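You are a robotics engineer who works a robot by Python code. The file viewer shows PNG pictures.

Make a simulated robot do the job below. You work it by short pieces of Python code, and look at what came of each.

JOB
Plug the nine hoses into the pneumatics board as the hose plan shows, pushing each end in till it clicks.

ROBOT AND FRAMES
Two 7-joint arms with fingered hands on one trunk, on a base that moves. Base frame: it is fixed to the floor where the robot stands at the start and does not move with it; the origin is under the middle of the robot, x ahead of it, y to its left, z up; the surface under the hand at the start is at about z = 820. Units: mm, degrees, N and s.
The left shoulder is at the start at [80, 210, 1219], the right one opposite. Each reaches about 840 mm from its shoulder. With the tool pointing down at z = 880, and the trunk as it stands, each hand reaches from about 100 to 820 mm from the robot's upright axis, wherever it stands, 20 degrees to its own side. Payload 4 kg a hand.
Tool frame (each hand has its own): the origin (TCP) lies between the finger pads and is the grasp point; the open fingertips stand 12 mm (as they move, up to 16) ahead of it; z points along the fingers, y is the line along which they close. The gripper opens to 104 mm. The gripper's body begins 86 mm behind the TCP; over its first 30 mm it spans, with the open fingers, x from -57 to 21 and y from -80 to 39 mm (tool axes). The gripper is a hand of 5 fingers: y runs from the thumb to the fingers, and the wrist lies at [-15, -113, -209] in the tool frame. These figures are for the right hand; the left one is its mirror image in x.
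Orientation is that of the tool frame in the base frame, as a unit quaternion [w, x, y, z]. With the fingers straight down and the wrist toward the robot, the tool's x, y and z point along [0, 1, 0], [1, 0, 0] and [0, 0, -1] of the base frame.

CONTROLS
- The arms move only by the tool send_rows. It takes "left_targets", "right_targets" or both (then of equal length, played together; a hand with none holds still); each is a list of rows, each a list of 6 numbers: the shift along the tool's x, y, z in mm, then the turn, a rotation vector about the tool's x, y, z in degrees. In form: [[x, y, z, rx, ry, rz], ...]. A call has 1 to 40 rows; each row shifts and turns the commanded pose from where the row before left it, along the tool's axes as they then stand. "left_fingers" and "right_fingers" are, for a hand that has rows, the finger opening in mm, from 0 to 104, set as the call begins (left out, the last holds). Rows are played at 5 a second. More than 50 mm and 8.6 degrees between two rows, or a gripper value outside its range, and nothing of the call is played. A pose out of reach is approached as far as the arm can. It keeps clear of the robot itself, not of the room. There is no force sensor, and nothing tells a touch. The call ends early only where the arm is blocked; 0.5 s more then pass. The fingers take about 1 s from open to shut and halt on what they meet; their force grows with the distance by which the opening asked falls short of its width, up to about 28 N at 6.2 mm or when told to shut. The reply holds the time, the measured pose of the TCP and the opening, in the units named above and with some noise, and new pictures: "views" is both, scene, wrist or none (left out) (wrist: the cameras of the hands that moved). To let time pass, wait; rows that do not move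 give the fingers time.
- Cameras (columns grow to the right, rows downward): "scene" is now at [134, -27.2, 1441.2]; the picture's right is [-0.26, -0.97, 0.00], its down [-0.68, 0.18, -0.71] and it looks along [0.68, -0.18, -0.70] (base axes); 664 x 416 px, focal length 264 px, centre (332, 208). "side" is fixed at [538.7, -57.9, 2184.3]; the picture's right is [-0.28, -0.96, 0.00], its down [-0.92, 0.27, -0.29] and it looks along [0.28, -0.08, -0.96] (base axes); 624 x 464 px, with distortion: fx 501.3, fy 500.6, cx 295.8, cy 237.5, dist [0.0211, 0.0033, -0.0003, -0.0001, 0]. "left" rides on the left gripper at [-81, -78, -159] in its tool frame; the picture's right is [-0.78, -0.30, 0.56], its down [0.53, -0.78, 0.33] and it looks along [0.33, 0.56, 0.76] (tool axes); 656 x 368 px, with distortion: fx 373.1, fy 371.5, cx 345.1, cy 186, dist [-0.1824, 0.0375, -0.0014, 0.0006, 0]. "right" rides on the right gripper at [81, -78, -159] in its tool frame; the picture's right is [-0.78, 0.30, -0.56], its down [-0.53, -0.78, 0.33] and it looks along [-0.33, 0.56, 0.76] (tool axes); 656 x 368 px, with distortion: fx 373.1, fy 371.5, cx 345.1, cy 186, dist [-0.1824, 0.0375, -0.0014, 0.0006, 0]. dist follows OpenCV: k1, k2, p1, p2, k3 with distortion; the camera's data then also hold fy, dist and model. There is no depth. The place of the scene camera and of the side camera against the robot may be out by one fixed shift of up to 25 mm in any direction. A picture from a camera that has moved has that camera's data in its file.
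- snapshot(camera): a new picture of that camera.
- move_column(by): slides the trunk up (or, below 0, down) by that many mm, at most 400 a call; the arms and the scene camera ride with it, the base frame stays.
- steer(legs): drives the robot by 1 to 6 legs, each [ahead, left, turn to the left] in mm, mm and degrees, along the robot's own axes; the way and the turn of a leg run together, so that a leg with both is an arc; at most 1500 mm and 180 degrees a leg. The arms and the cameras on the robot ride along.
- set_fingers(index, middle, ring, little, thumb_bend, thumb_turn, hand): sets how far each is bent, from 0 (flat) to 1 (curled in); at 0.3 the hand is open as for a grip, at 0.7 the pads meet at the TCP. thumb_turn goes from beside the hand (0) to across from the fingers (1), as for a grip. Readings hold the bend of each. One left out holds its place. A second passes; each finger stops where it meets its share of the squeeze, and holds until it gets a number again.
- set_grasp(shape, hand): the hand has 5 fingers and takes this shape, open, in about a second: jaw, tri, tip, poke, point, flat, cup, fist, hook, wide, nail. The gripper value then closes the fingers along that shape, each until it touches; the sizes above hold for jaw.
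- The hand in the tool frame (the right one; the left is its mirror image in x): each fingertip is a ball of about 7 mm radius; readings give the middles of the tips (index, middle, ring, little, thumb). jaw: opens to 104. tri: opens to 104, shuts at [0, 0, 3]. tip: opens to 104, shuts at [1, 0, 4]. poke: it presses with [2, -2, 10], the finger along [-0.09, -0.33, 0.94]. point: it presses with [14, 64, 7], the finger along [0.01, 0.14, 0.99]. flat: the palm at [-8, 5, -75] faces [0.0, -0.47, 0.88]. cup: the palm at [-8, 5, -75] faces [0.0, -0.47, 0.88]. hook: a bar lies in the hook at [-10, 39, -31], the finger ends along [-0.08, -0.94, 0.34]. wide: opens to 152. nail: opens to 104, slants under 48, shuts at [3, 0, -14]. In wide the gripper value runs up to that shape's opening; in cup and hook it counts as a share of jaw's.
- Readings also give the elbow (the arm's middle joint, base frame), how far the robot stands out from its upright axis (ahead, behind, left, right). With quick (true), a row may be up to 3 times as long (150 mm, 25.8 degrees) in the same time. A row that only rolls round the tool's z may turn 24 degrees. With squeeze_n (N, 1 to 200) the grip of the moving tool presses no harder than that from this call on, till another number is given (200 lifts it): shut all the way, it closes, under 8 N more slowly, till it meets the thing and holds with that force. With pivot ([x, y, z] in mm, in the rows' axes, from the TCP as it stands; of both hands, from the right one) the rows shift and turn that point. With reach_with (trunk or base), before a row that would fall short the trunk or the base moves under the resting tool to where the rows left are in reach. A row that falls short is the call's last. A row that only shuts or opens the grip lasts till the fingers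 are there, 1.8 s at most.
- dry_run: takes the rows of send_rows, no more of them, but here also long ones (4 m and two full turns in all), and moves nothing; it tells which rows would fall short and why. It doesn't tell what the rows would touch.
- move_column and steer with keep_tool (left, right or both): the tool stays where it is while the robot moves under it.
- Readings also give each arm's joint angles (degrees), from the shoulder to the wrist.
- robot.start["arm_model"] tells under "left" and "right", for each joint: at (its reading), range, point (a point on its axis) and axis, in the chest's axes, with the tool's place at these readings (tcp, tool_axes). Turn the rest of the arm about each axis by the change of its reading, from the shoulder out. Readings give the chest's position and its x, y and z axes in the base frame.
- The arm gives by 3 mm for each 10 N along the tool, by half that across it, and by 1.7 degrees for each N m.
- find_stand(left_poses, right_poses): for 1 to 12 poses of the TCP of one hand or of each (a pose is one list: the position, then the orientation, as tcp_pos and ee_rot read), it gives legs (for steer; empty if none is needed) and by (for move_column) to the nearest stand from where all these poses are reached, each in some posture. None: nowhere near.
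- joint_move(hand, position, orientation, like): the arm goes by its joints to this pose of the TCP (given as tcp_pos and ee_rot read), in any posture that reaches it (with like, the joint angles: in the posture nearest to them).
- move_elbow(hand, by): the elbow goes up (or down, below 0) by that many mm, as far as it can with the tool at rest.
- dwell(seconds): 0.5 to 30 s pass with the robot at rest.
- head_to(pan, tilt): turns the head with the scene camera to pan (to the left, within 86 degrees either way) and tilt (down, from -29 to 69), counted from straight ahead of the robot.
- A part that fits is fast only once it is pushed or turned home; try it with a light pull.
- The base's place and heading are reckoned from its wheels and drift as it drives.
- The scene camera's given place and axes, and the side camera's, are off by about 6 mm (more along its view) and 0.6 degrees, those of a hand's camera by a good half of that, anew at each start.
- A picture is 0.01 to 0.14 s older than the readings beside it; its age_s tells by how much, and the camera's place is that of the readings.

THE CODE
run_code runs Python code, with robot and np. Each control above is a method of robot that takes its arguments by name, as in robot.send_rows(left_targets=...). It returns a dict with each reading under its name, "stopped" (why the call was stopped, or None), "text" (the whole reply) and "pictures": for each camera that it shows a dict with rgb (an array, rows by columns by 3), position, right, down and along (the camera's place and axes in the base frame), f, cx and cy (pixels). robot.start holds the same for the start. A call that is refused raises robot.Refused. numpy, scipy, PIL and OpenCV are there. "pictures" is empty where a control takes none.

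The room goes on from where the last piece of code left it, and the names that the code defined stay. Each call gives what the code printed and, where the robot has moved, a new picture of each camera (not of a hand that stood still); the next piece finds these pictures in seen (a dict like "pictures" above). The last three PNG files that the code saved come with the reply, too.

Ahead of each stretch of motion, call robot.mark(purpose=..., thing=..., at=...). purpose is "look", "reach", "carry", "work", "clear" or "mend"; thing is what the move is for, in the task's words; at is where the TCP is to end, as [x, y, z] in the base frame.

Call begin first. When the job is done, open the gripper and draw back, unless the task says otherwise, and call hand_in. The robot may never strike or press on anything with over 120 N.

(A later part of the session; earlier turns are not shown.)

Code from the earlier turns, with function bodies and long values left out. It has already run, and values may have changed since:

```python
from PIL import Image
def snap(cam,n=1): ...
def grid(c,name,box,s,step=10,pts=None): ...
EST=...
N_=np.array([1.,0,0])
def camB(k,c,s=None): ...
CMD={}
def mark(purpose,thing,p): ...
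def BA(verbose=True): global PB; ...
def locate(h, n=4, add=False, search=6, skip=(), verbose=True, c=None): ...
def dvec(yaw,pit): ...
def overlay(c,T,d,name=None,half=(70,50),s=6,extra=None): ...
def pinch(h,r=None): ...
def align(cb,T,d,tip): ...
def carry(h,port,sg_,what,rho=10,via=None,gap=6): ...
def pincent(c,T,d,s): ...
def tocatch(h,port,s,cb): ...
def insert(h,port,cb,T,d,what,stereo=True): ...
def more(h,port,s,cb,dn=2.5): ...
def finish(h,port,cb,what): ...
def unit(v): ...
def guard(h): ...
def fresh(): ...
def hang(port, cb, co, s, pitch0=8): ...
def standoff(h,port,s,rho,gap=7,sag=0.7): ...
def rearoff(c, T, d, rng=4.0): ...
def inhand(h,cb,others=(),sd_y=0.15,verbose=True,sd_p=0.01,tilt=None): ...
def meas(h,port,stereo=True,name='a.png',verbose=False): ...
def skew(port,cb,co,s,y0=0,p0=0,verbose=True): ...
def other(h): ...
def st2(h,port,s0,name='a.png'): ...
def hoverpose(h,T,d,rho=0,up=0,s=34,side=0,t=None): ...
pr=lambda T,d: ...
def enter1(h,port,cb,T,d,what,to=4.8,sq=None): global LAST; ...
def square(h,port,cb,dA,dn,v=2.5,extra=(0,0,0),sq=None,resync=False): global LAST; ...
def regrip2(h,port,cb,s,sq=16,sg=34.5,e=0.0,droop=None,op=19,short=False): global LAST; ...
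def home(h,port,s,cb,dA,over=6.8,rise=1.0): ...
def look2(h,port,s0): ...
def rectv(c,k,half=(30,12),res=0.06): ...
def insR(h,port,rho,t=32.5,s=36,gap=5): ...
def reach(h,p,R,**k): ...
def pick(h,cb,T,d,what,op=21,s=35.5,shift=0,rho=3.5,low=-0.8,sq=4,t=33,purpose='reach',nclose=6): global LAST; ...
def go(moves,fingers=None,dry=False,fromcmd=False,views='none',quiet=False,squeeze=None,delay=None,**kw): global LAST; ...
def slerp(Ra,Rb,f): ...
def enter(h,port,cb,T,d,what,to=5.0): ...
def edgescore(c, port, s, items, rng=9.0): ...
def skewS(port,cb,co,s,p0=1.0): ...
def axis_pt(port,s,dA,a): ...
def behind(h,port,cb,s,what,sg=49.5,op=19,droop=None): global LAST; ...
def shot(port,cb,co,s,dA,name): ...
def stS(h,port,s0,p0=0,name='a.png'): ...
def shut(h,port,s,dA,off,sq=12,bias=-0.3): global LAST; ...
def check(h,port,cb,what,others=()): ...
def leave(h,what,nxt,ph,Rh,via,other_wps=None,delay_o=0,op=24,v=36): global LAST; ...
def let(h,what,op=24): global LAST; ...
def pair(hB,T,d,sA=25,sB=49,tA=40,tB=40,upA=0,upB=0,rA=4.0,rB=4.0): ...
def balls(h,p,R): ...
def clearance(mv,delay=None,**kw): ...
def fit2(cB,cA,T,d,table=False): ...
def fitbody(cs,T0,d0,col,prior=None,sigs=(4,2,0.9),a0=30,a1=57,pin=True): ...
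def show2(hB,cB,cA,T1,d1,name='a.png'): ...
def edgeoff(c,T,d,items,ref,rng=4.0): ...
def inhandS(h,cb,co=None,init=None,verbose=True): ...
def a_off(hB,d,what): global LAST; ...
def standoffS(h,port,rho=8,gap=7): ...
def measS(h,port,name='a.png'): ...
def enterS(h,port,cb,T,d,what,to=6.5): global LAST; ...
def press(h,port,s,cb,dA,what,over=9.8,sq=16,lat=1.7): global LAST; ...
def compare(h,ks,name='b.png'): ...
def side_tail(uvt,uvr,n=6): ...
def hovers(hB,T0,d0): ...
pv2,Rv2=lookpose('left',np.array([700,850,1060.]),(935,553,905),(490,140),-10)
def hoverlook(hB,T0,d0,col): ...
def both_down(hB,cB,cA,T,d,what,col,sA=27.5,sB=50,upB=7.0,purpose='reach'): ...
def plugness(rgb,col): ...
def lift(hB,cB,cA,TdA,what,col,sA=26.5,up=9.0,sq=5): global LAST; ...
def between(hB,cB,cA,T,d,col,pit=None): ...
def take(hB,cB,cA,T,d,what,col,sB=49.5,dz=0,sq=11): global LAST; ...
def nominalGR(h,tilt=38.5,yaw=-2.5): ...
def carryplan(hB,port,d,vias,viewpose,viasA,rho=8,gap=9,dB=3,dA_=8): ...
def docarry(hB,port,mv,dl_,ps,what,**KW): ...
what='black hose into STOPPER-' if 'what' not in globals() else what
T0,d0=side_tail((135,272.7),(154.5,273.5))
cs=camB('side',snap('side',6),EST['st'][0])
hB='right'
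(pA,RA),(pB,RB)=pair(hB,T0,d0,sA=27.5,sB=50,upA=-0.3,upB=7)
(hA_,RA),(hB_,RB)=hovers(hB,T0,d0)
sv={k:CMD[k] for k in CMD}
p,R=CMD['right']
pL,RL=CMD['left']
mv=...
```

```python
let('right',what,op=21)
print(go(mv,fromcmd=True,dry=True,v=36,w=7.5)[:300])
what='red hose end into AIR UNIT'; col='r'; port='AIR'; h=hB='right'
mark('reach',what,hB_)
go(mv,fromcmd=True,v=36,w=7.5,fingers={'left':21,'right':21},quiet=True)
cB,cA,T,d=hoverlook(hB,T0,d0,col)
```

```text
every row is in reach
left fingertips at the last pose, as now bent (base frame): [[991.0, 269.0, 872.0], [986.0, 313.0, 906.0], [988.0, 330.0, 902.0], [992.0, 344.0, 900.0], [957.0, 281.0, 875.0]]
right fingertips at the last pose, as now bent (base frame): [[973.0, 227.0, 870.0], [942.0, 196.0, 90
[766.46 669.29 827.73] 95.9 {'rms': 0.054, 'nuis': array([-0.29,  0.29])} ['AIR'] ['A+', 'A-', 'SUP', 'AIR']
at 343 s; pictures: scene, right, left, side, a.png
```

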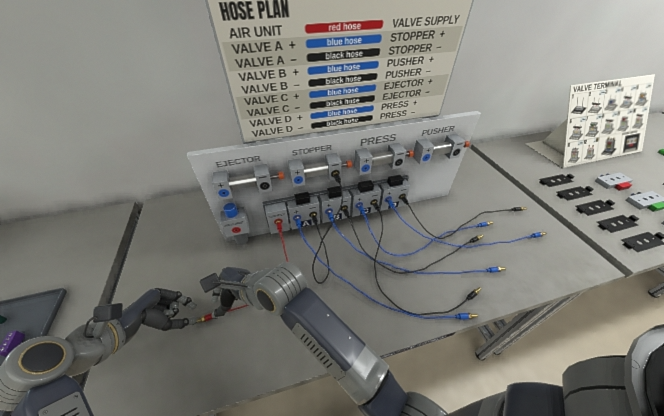

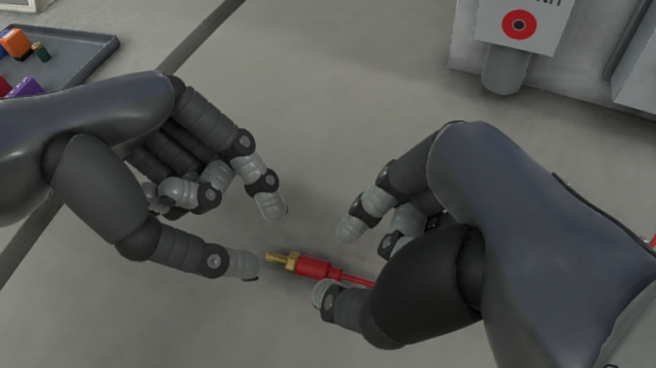

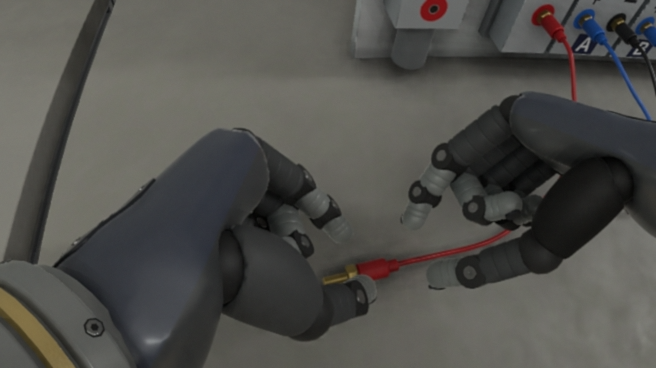

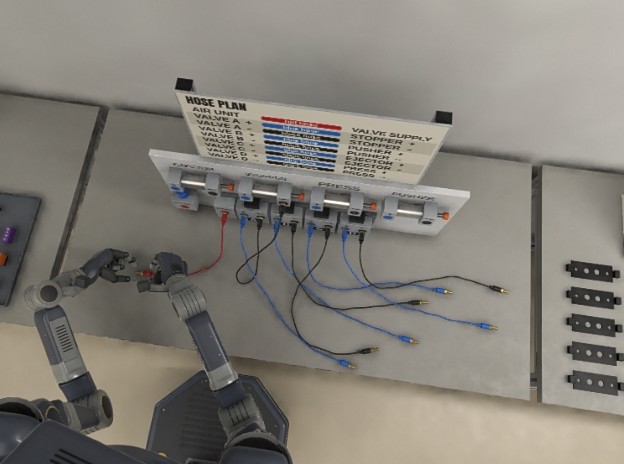

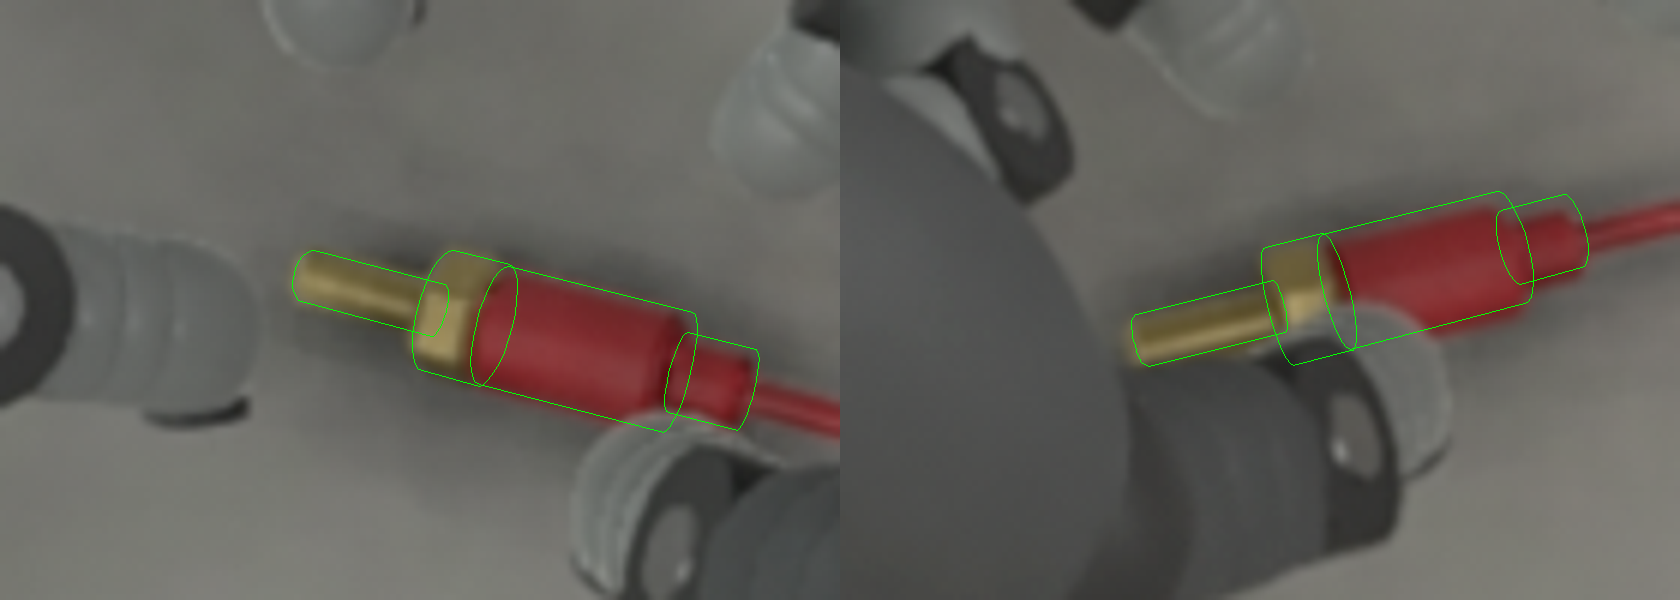

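```python
cB,cA,res=both_down(hB,cB,cA,T,d,what,col)
```

```text
A [765.63 670.77 827.71] 95.3 {'rms': 0.225, 'nuis': array([ 0.47, -0.64])} s 27.3 off [1.49 0.13 3.27] lag [0.73 1.74 2.85] []
B [765.37 669.21 827.73] 95.8 {'rms': 0.068, 'nuis': array([-0.28,  0.28])} s 49.5 off [-0.3  -0.03  6.42] lag [-1.96 -0.11 -0.19] []
at 344 s; pictures: scene, right, left, side, a.png
```

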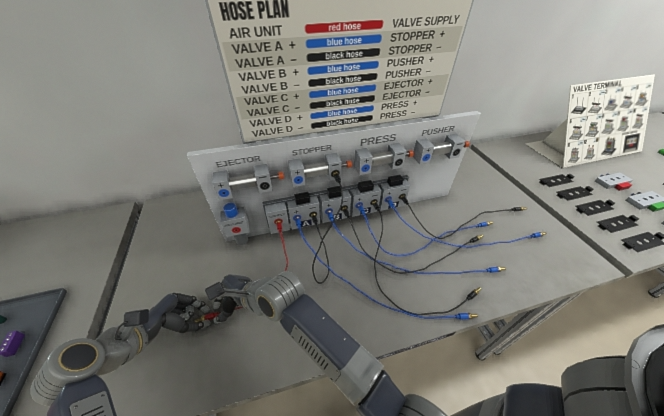

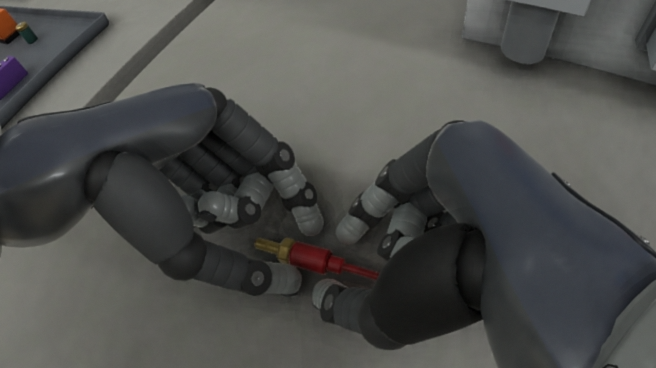

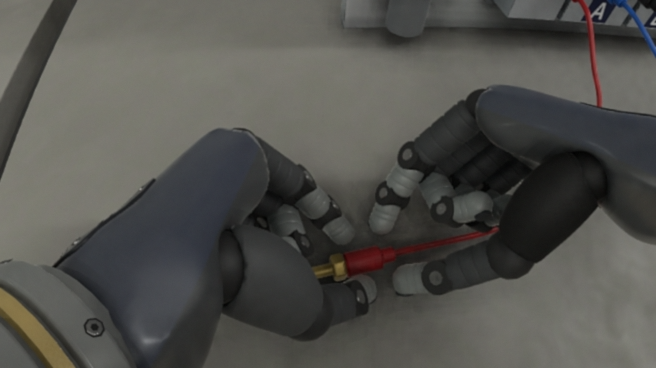

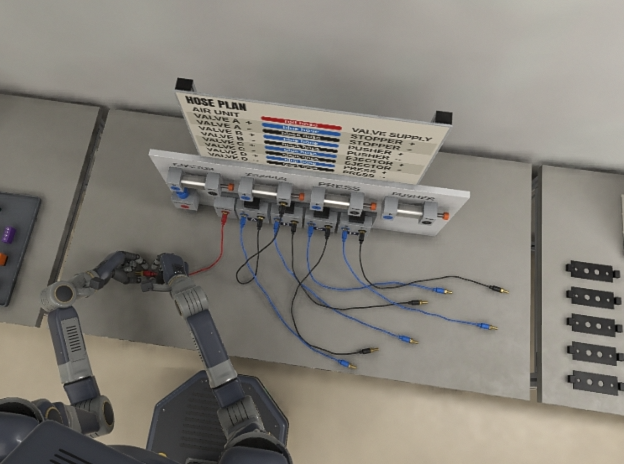

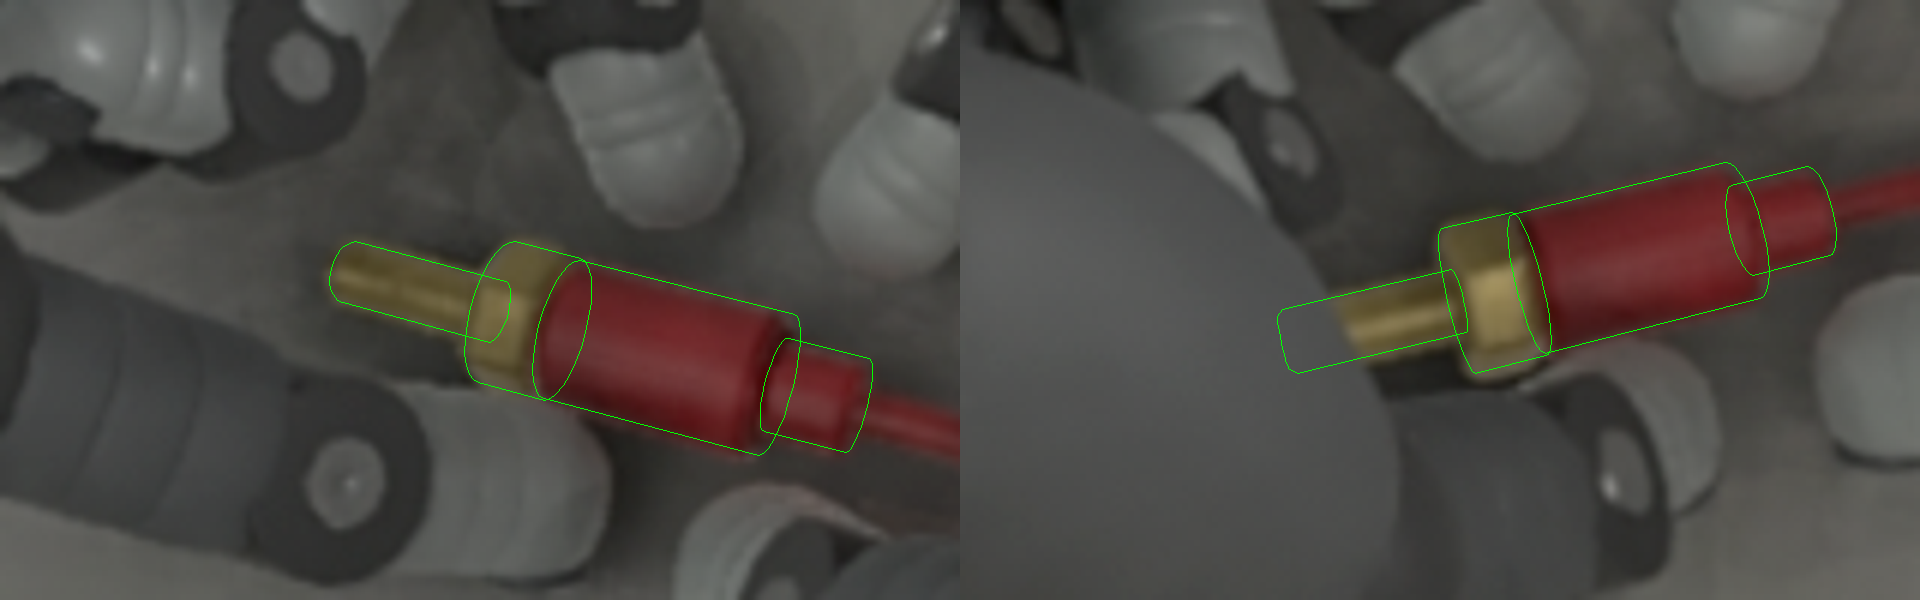

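```python
def tprior(T,d): return np.array([(T[2]-EST['zt'])/0.05,d[2]/0.002])
TA,dA0,info=fitbody([cA],*res['A'],col,prior=tprior,pin=False); print(TA,np.degrees(np.arctan2(dA0[1],dA0[0])),info)
if np.linalg.norm(TA-res['A'][0])>2.5: TA,dA0=res['A']
cB,cA,T,d=lift(hB,cB,cA,(TA,dA0),what,col)
print(T-49.5*d-(cB['p']+cB['R']@pinch(hB)[0]))
```

```text
[765.4  671.15 827.74] 95.10195290921817 {'rms': 0.066, 'nuis': array([-0.11])}
A gap 25.5 t 346.5
free fit: pitch 12.5 eA 3.3 {'rms': 0.178, 'nuis': array([-0.2 , -0.21])}
[766.95 670.89 838.08] 92.3 2.0 {'rms': 0.106, 'nuis': array([-0.19])}
A s 25.9 off [ 0.08 -0.1   2.89] lag [-0.63  0.63 -0.28] gap 25.5
B s 51.0 off [ 1.41  0.13 -2.19] lag [-1.59  0.05 -0.26] gap 37.0
[-1.48  1.38  2.24]
at 347 s; pictures: scene, left, side, b.png
```

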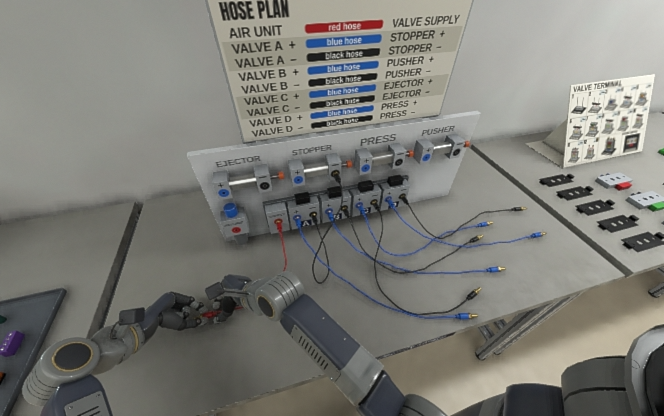

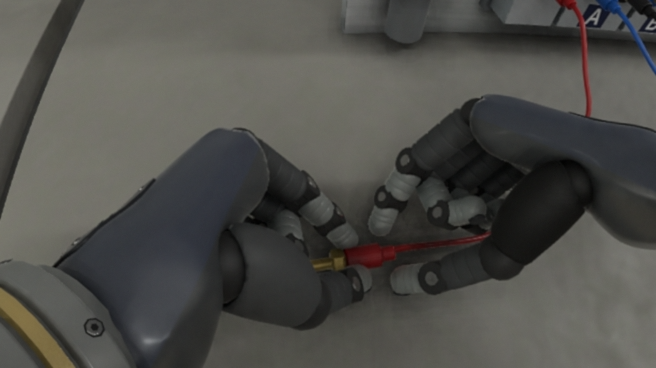

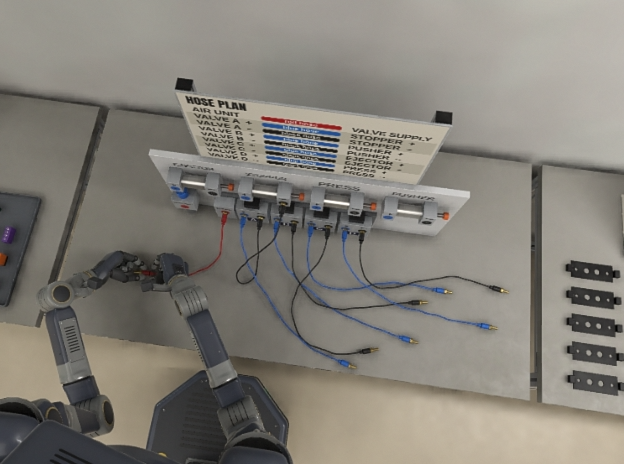

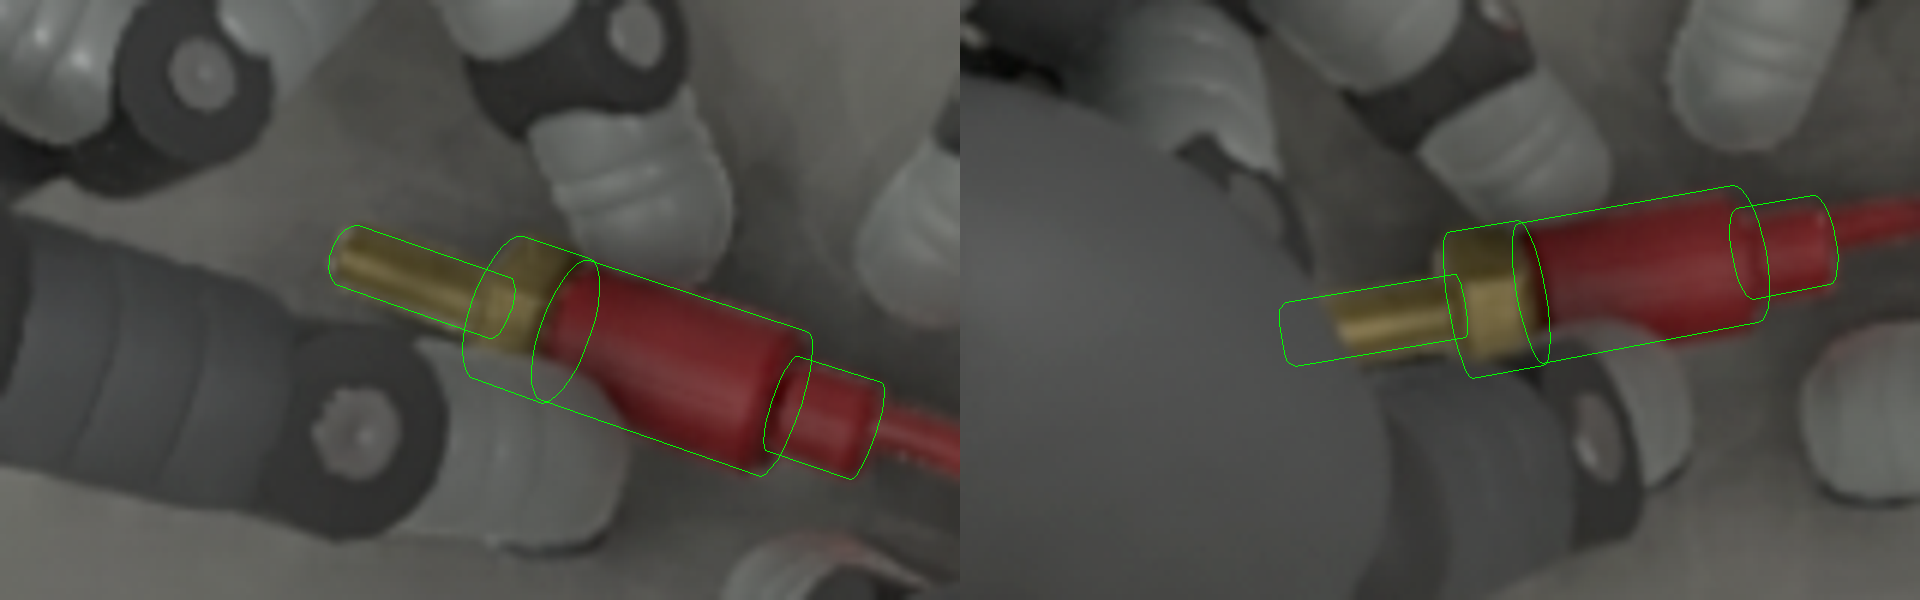

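```python
cB=locate(hB,n=10,verbose=False); cA=locate(other(hB),n=10,verbose=False)
MA=cA['p']+cA['R']@pinch('left')[0]; MB=cB['p']+cB['R']@pinch('right')[0]
ims=[]
for pit in (0,4,8,12):
    pr=lambda T_,d_:np.array([(np.degrees(np.arcsin(d_[2]))-pit)/0.02])
    d3=dvec(92.3,pit); T3=T-26*d+26*d3
    T2,d2,info=fitbody([cB,cA],T3,d3,col,prior=pr,pin=True)
    print(pit,T2,np.degrees(np.arctan2(d2[1],d2[0])).round(1),info,'A off',MA-(T2-((T2-MA)@d2)*d2),'B move',T2-49.5*d2-MB)
    if pit in (0,12): ims.append(np.hstack([overlay(cB,T2,d2,half=(60,30),s=8),overlay(cA,T2,d2,half=(60,30),s=8)]))
Image.fromarray(np.vstack(ims)).save('a.png')
```

```text
0 [767.37 671.06 836.55] 91.5 {'rms': 0.171, 'nuis': array([-0.17, -0.45])} A off [-0.   -0.    3.51] B move [-1.72  1.49  2.45]
4 [766.81 670.81 838.18] 92.9 {'rms': 0.174, 'nuis': array([-0.19, -0.31])} A off [-0.05 -0.26  3.67] B move [-1.11  1.4   0.62]
8 [766.16 670.25 840.05] 94.3 {'rms': 0.176, 'nuis': array([-0.21, -0.24])} A off [ 0.03 -0.49  3.51] B move [-0.57  1.29 -0.95]
12 [765.41 669.44 842.23] 95.8 {'rms': 0.179, 'nuis': array([-0.22, -0.24])} A off [ 0.24 -0.6   2.94] B move [-0.14  1.18 -2.17]
at 347 s; pictures: a.png
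```

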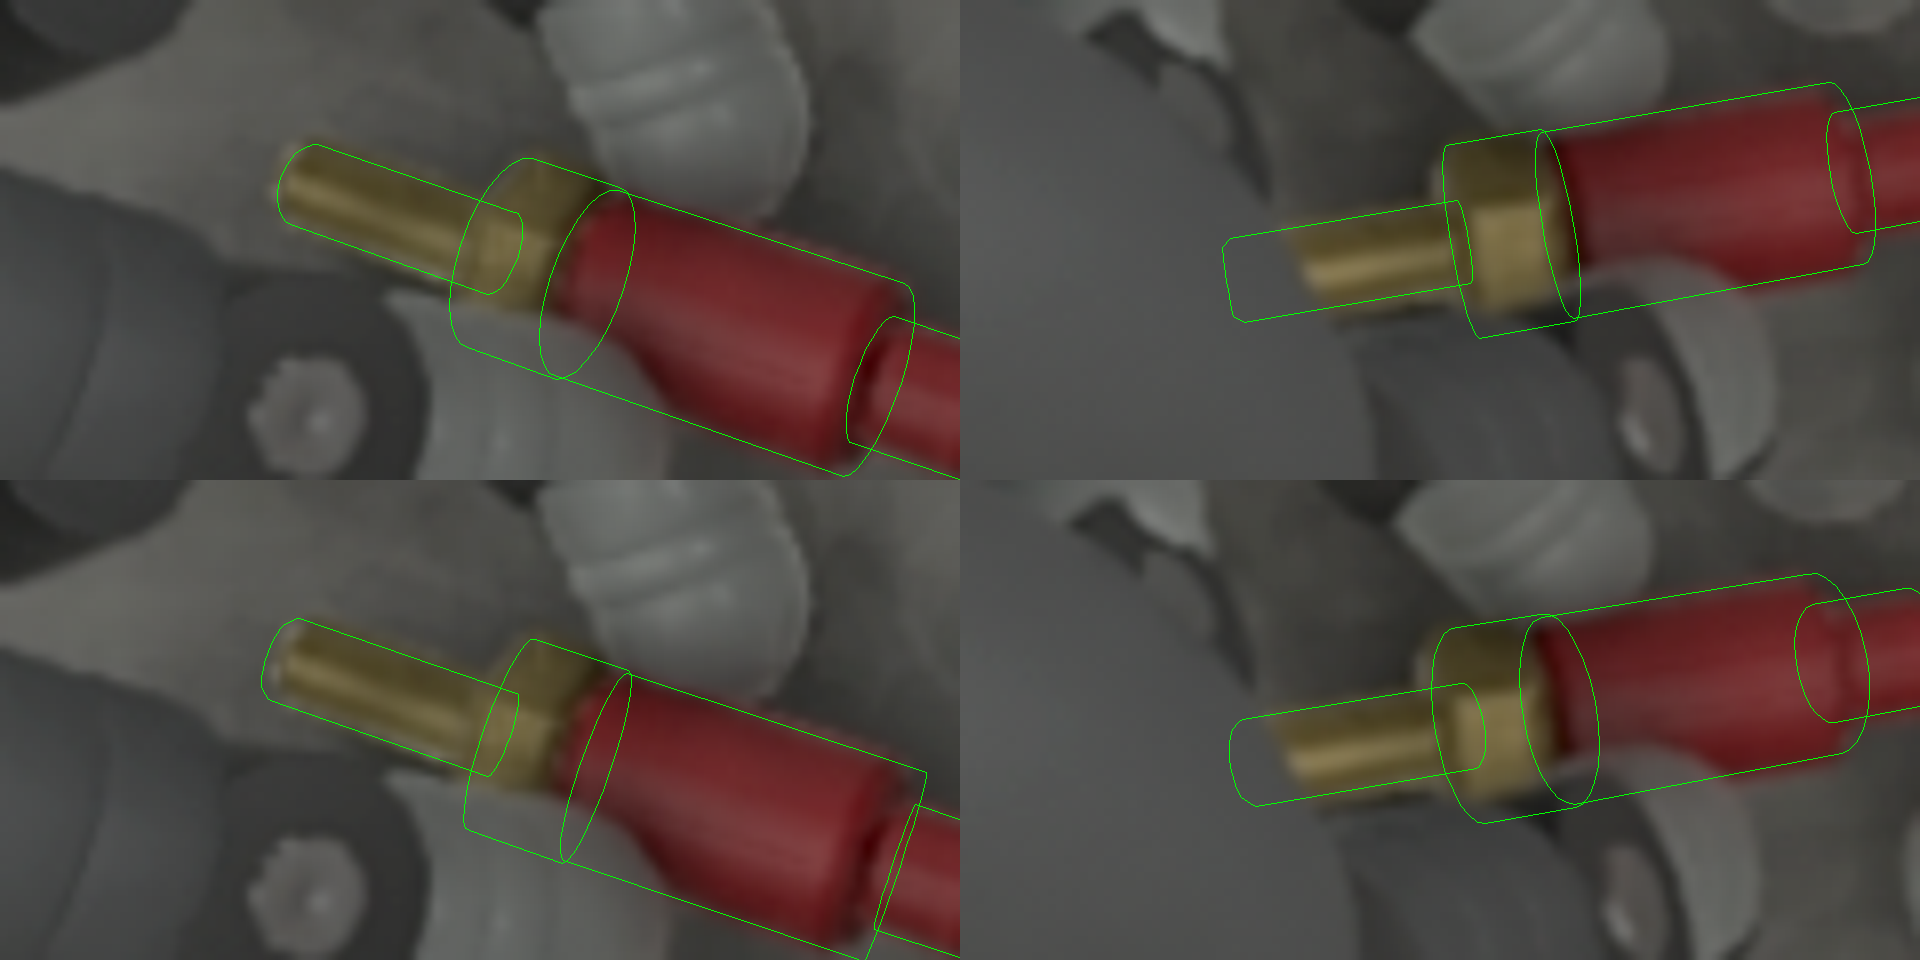

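```python
cB,cA=take(hB,cB,cA,T,d,what,col,dz=-1.4)
mv,dl_,ps=carryplan(hB,port,d,[((790,585,885),0.4),((820,556,908),0.85)],(pv2,Rv2),[((800,730,920),0.5)],rho=20,dB=2,dA_=3)
KW=dict(v=38,w=7.5,ramp=2.5)
clearance(mv,dl_,**KW); print(go(mv,fromcmd=True,delay=dl_,dry=True,**KW)[:200])
```

```text
B move [-1.48  1.38  0.84]
B gap 18.4 [0.7, 9.4, 3.8] [0.6, -8.9, 2.2] 347.8
A s 25.9 off [ 0.08 -0.1   2.99] lag [-0.62  0.65 -0.18] gap 25.5
B s 49.8 off [ 0.63  0.06 -1.03] lag [-1.17 -0.18 -1.31] gap 18.4
rows 20 hand gap [3, 3, 3, 8, 14, 23, 41, 66, 91, 115, 137, 158, 177, 187, 192, 190, 187, 175, 168, 167, 161] 
  board gap [125, 125, 125, 125, 124, 122, 120, 118, 111, 99, 84, 67, 54, 45, 40, 40, 40, 40, 40, 40, 40]
every row is in reach
left fingertips at the last pose, as now bent (base frame): [[1121.0, 337.0, 958.0], [1120.0, 389.0, 991.0], [1133.0, 402.0, 991.0], [1142.0, 410.0, 991.0], [1109.0, 355.0, 945.0
at 348 s; pictures: scene, right, side, a.png
```

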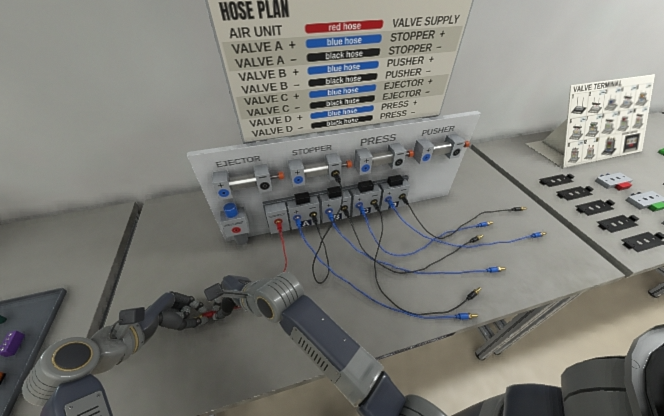

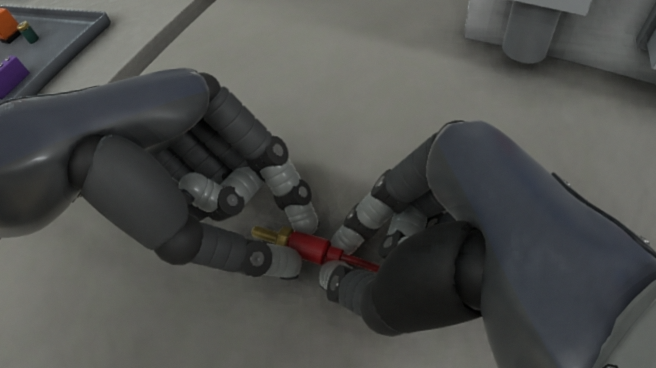

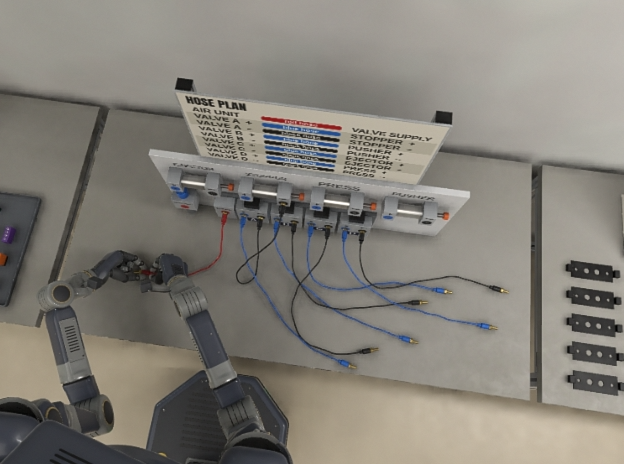

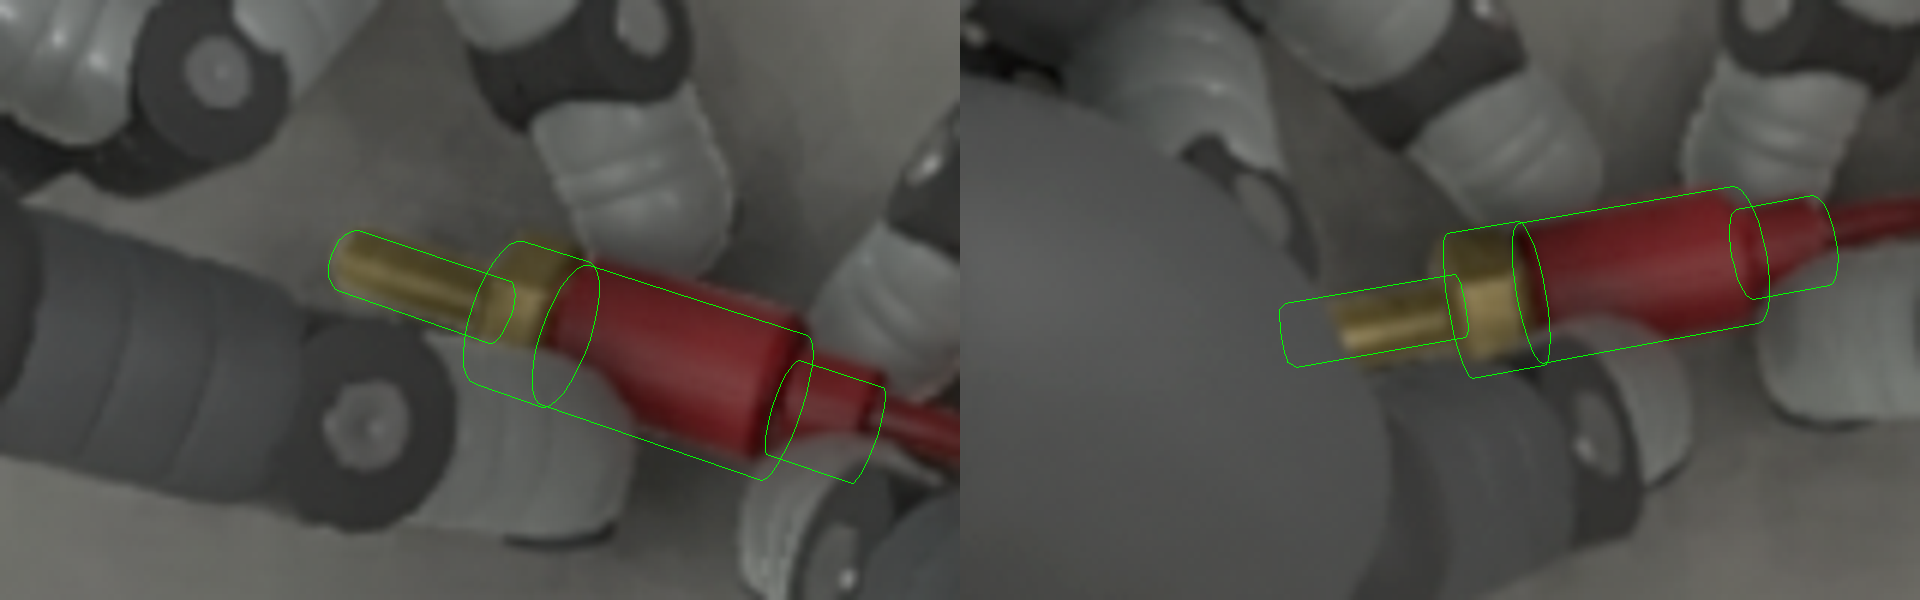

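```python
cB=locate(hB,n=10,verbose=False); cA=locate(other(hB),n=10,verbose=False)
MA=cA['p']+cA['R']@pinch('left')[0]; MB=cB['p']+cB['R']@pinch('right')[0]
ims=[]
for pit in (-6,-3,0,3):
    pr=lambda T_,d_:np.array([(np.degrees(np.arcsin(d_[2]))-pit)/0.02])
    d3=dvec(92.3,pit); T3=T-26*d+26*d3
    T2,d2,info=fitbody([cB,cA],T3,d3,col,prior=pr,pin=True,a1=47)
    print(pit,T2,np.degrees(np.arctan2(d2[1],d2[0])).round(1),info,'A off',MA-(T2-((T2-MA)@d2)*d2),'B off',MB-(T2-((T2-MB)@d2)*d2),(T2-MB)@d2)
    if pit in (-6,0): ims.append(np.hstack([overlay(cB,T2,d2,half=(80,40),s=6),overlay(cA,T2,d2,half=(80,40),s=6)]))
Image.fromarray(np.vstack(ims)).save('a.png')
```

```text
-6 [767.6  670.83 836.31] 91.0 {'rms': 0.201, 'nuis': array([-0.28, -1.2 ])} A off [0.01 0.12 1.12] B off [ 1.11 -0.63 -6.15] 49.2569194629544
-3 [767.45 671.04 836.79] 92.0 {'rms': 0.198, 'nuis': array([-0.28, -1.08])} A off [-0.28  0.1   2.01] B off [ 0.41 -0.2  -4.07] 49.71016588278251
0 [767.25 671.08 837.28] 93.0 {'rms': 0.197, 'nuis': array([-0.28, -0.93])} A off [-0.55 -0.03  2.88] B off [-0.29 -0.02 -1.97] 49.90239627081225
3 [766.9  670.84 838.21] 94.1 {'rms': 0.2, 'nuis': array([-0.27, -0.88])} A off [-0.67 -0.22  3.3 ] B off [-0.88 -0.05 -0.29] 49.75881254701116
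at 348 s; pictures: a.png
```

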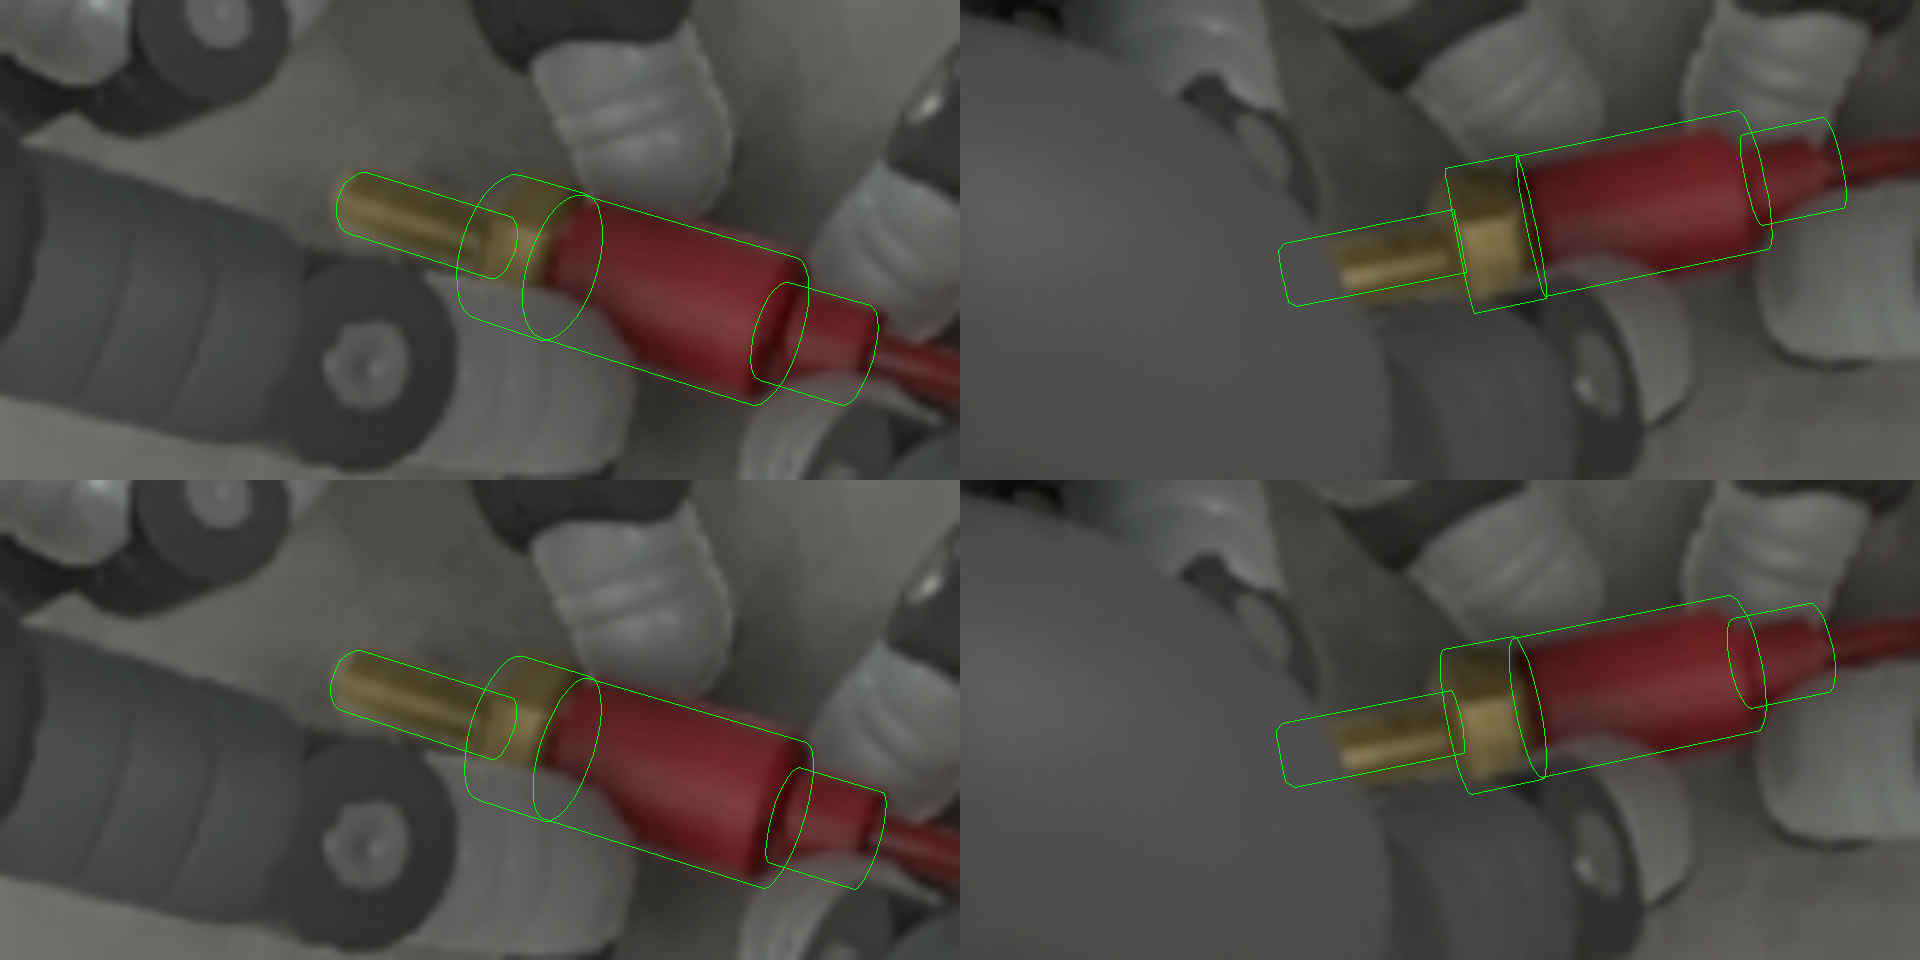

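```python
cb,T,d=docarry(hB,port,mv,dl_,ps,what,**KW)
```

```text
inhand tip [39.71 -6.56 33.27] tilt 38.4 yaw -9.8 s 50.6 e -0.15 y 1.78 w 17.7 [-0.0] [42.6] {'rms': 0.059, 'nuis': array([-0.31,  0.25])}
  inhand tip [39.98 -7.03 31.97] tilt 39.1 yaw -9.4 s 50.1 e -2.01 y 1.03 w 17.7 [-0.0, 0.0, -0.0, -0.0, 0.0, 0.0] [45.7, 12.1, 6.7] {'rms': 0.058, 'nuis': array([-0.33,  0.23])}
stereo [-9.9   3.04  3.94] [6.8 1.7] ['E+', 'SUP', 'AIR'] t 353.2
at 353 s; pictures: scene, right, left, side, a.png
```

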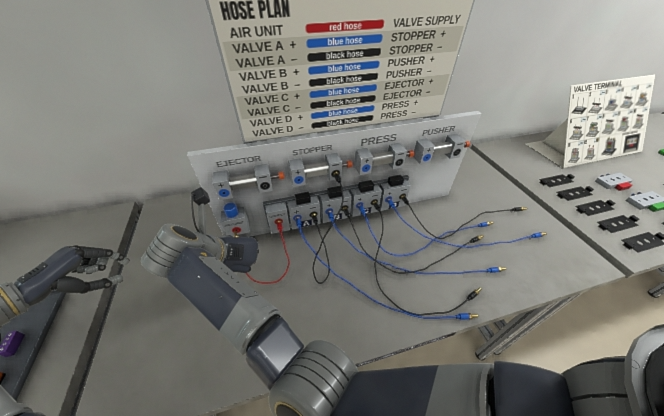

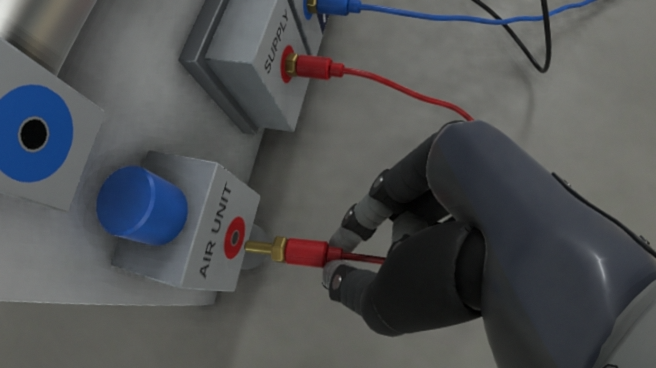

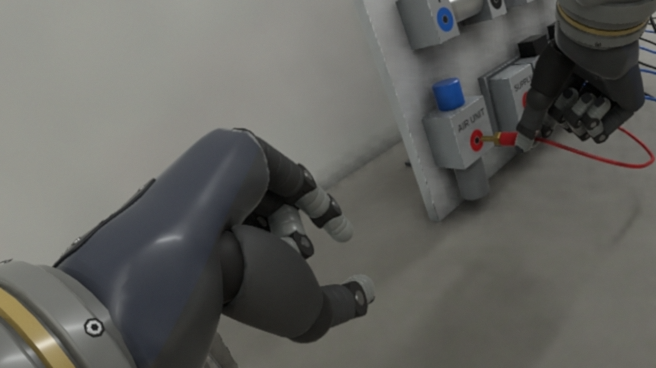

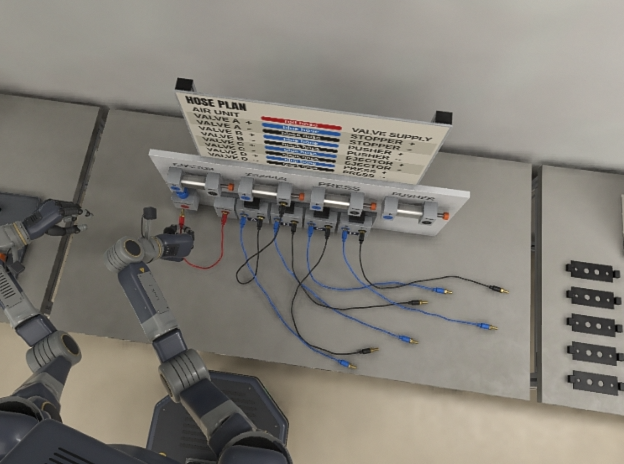

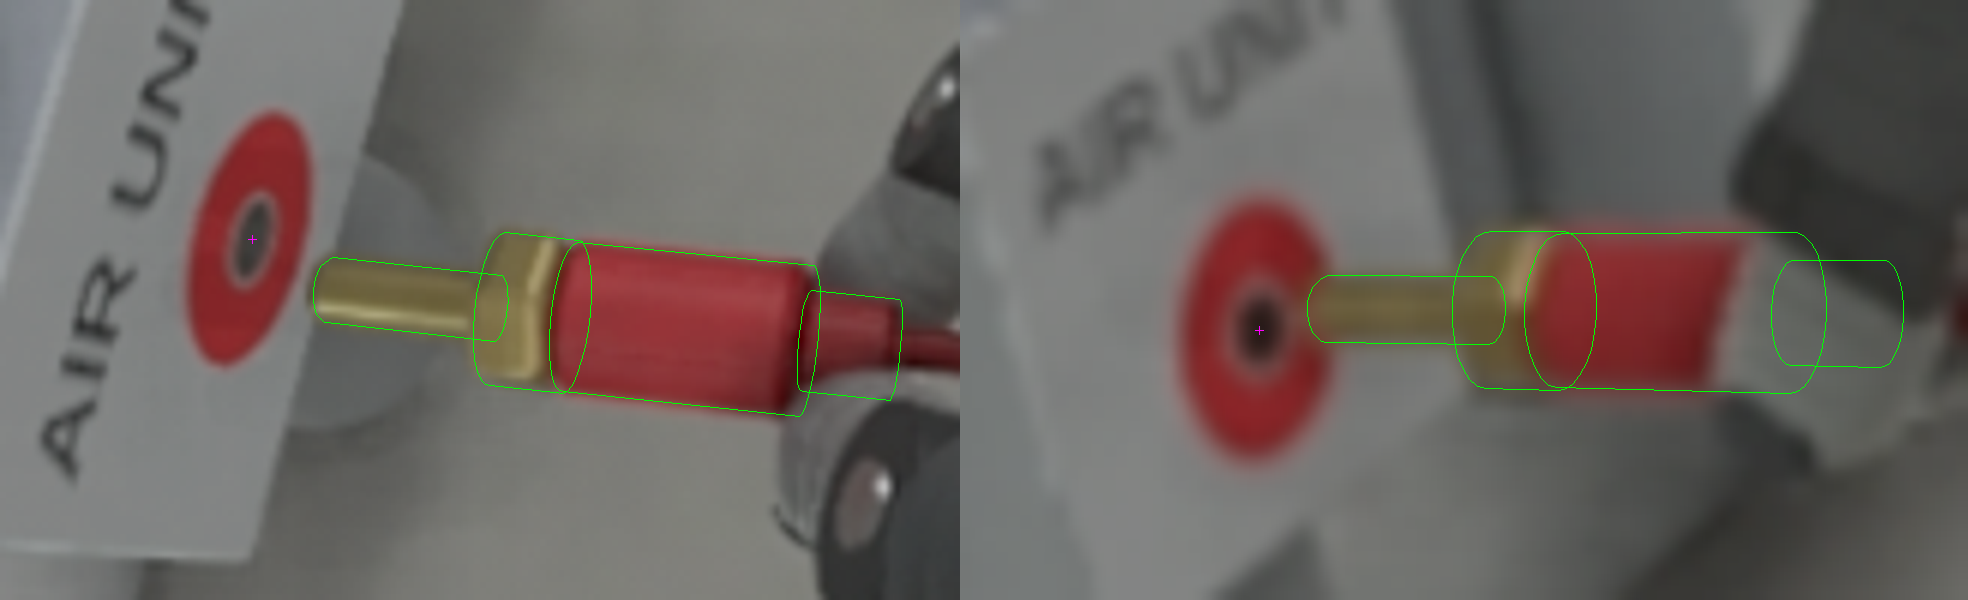

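```python
p2,R2=align(cb,T,d,PB[port]-3.2*N_); print(reach(h,p2,R2),reach(h,p2+[28,0,0],R2))
assert reach(h,p2+[28,0,0],R2)>3
s,cb,dA=enterS(h,port,cb,T,d,what)
```

```text
17 12
  inhand tip [39.99 -7.29 32.02] tilt 39.0 yaw -9.9 s 50.2 e -1.87 y 1.16 w 17.7 [-0.0, 0.1, 0.0, -0.2, 0.0, 0.3] [42.0, 10.4, 9.7] {'rms': 0.065, 'nuis': array([-0.39,  0.31])}
stereo [-3.84 -0.49 -1.95] [0.3 0.2] ['E+', 'SUP', 'AIR'] t 354.7
  inhand tip [39.98 -7.3  31.97] tilt 39.0 yaw -9.9 s 50.2 e -1.92 y 1.15 w 17.7 [-0.0, 0.1, 0.0, -0.2, -0.1, 0.3] [42.9, 9.6, 9.5] {'rms': 0.064, 'nuis': array([-0.37,  0.29])}
stereo [-2.51  0.32 -0.52] [0.3 0.2] ['E+', 'SUP', 'AIR'] t 355.3
depth 3.99 relief l (-1.85, 10.1) lag [-1.88  0.67  0.13] rot [-0.1  -0.03 -0.14] pinch [-45.53   2.12  -1.19] idx [1.7, 9.0, 2.8] th [-1.3, -8.4, 1.8] t 356.4
skewS [-0.7 -0.4] [(np.float64(0.55), 48.3), (np.float64(-0.0), 12.8)]
  grip s 49.5 off axis [ 1.5 -1.5] gap 17.7
at 356 s; pictures: scene, right, side, b.png, a.png
```

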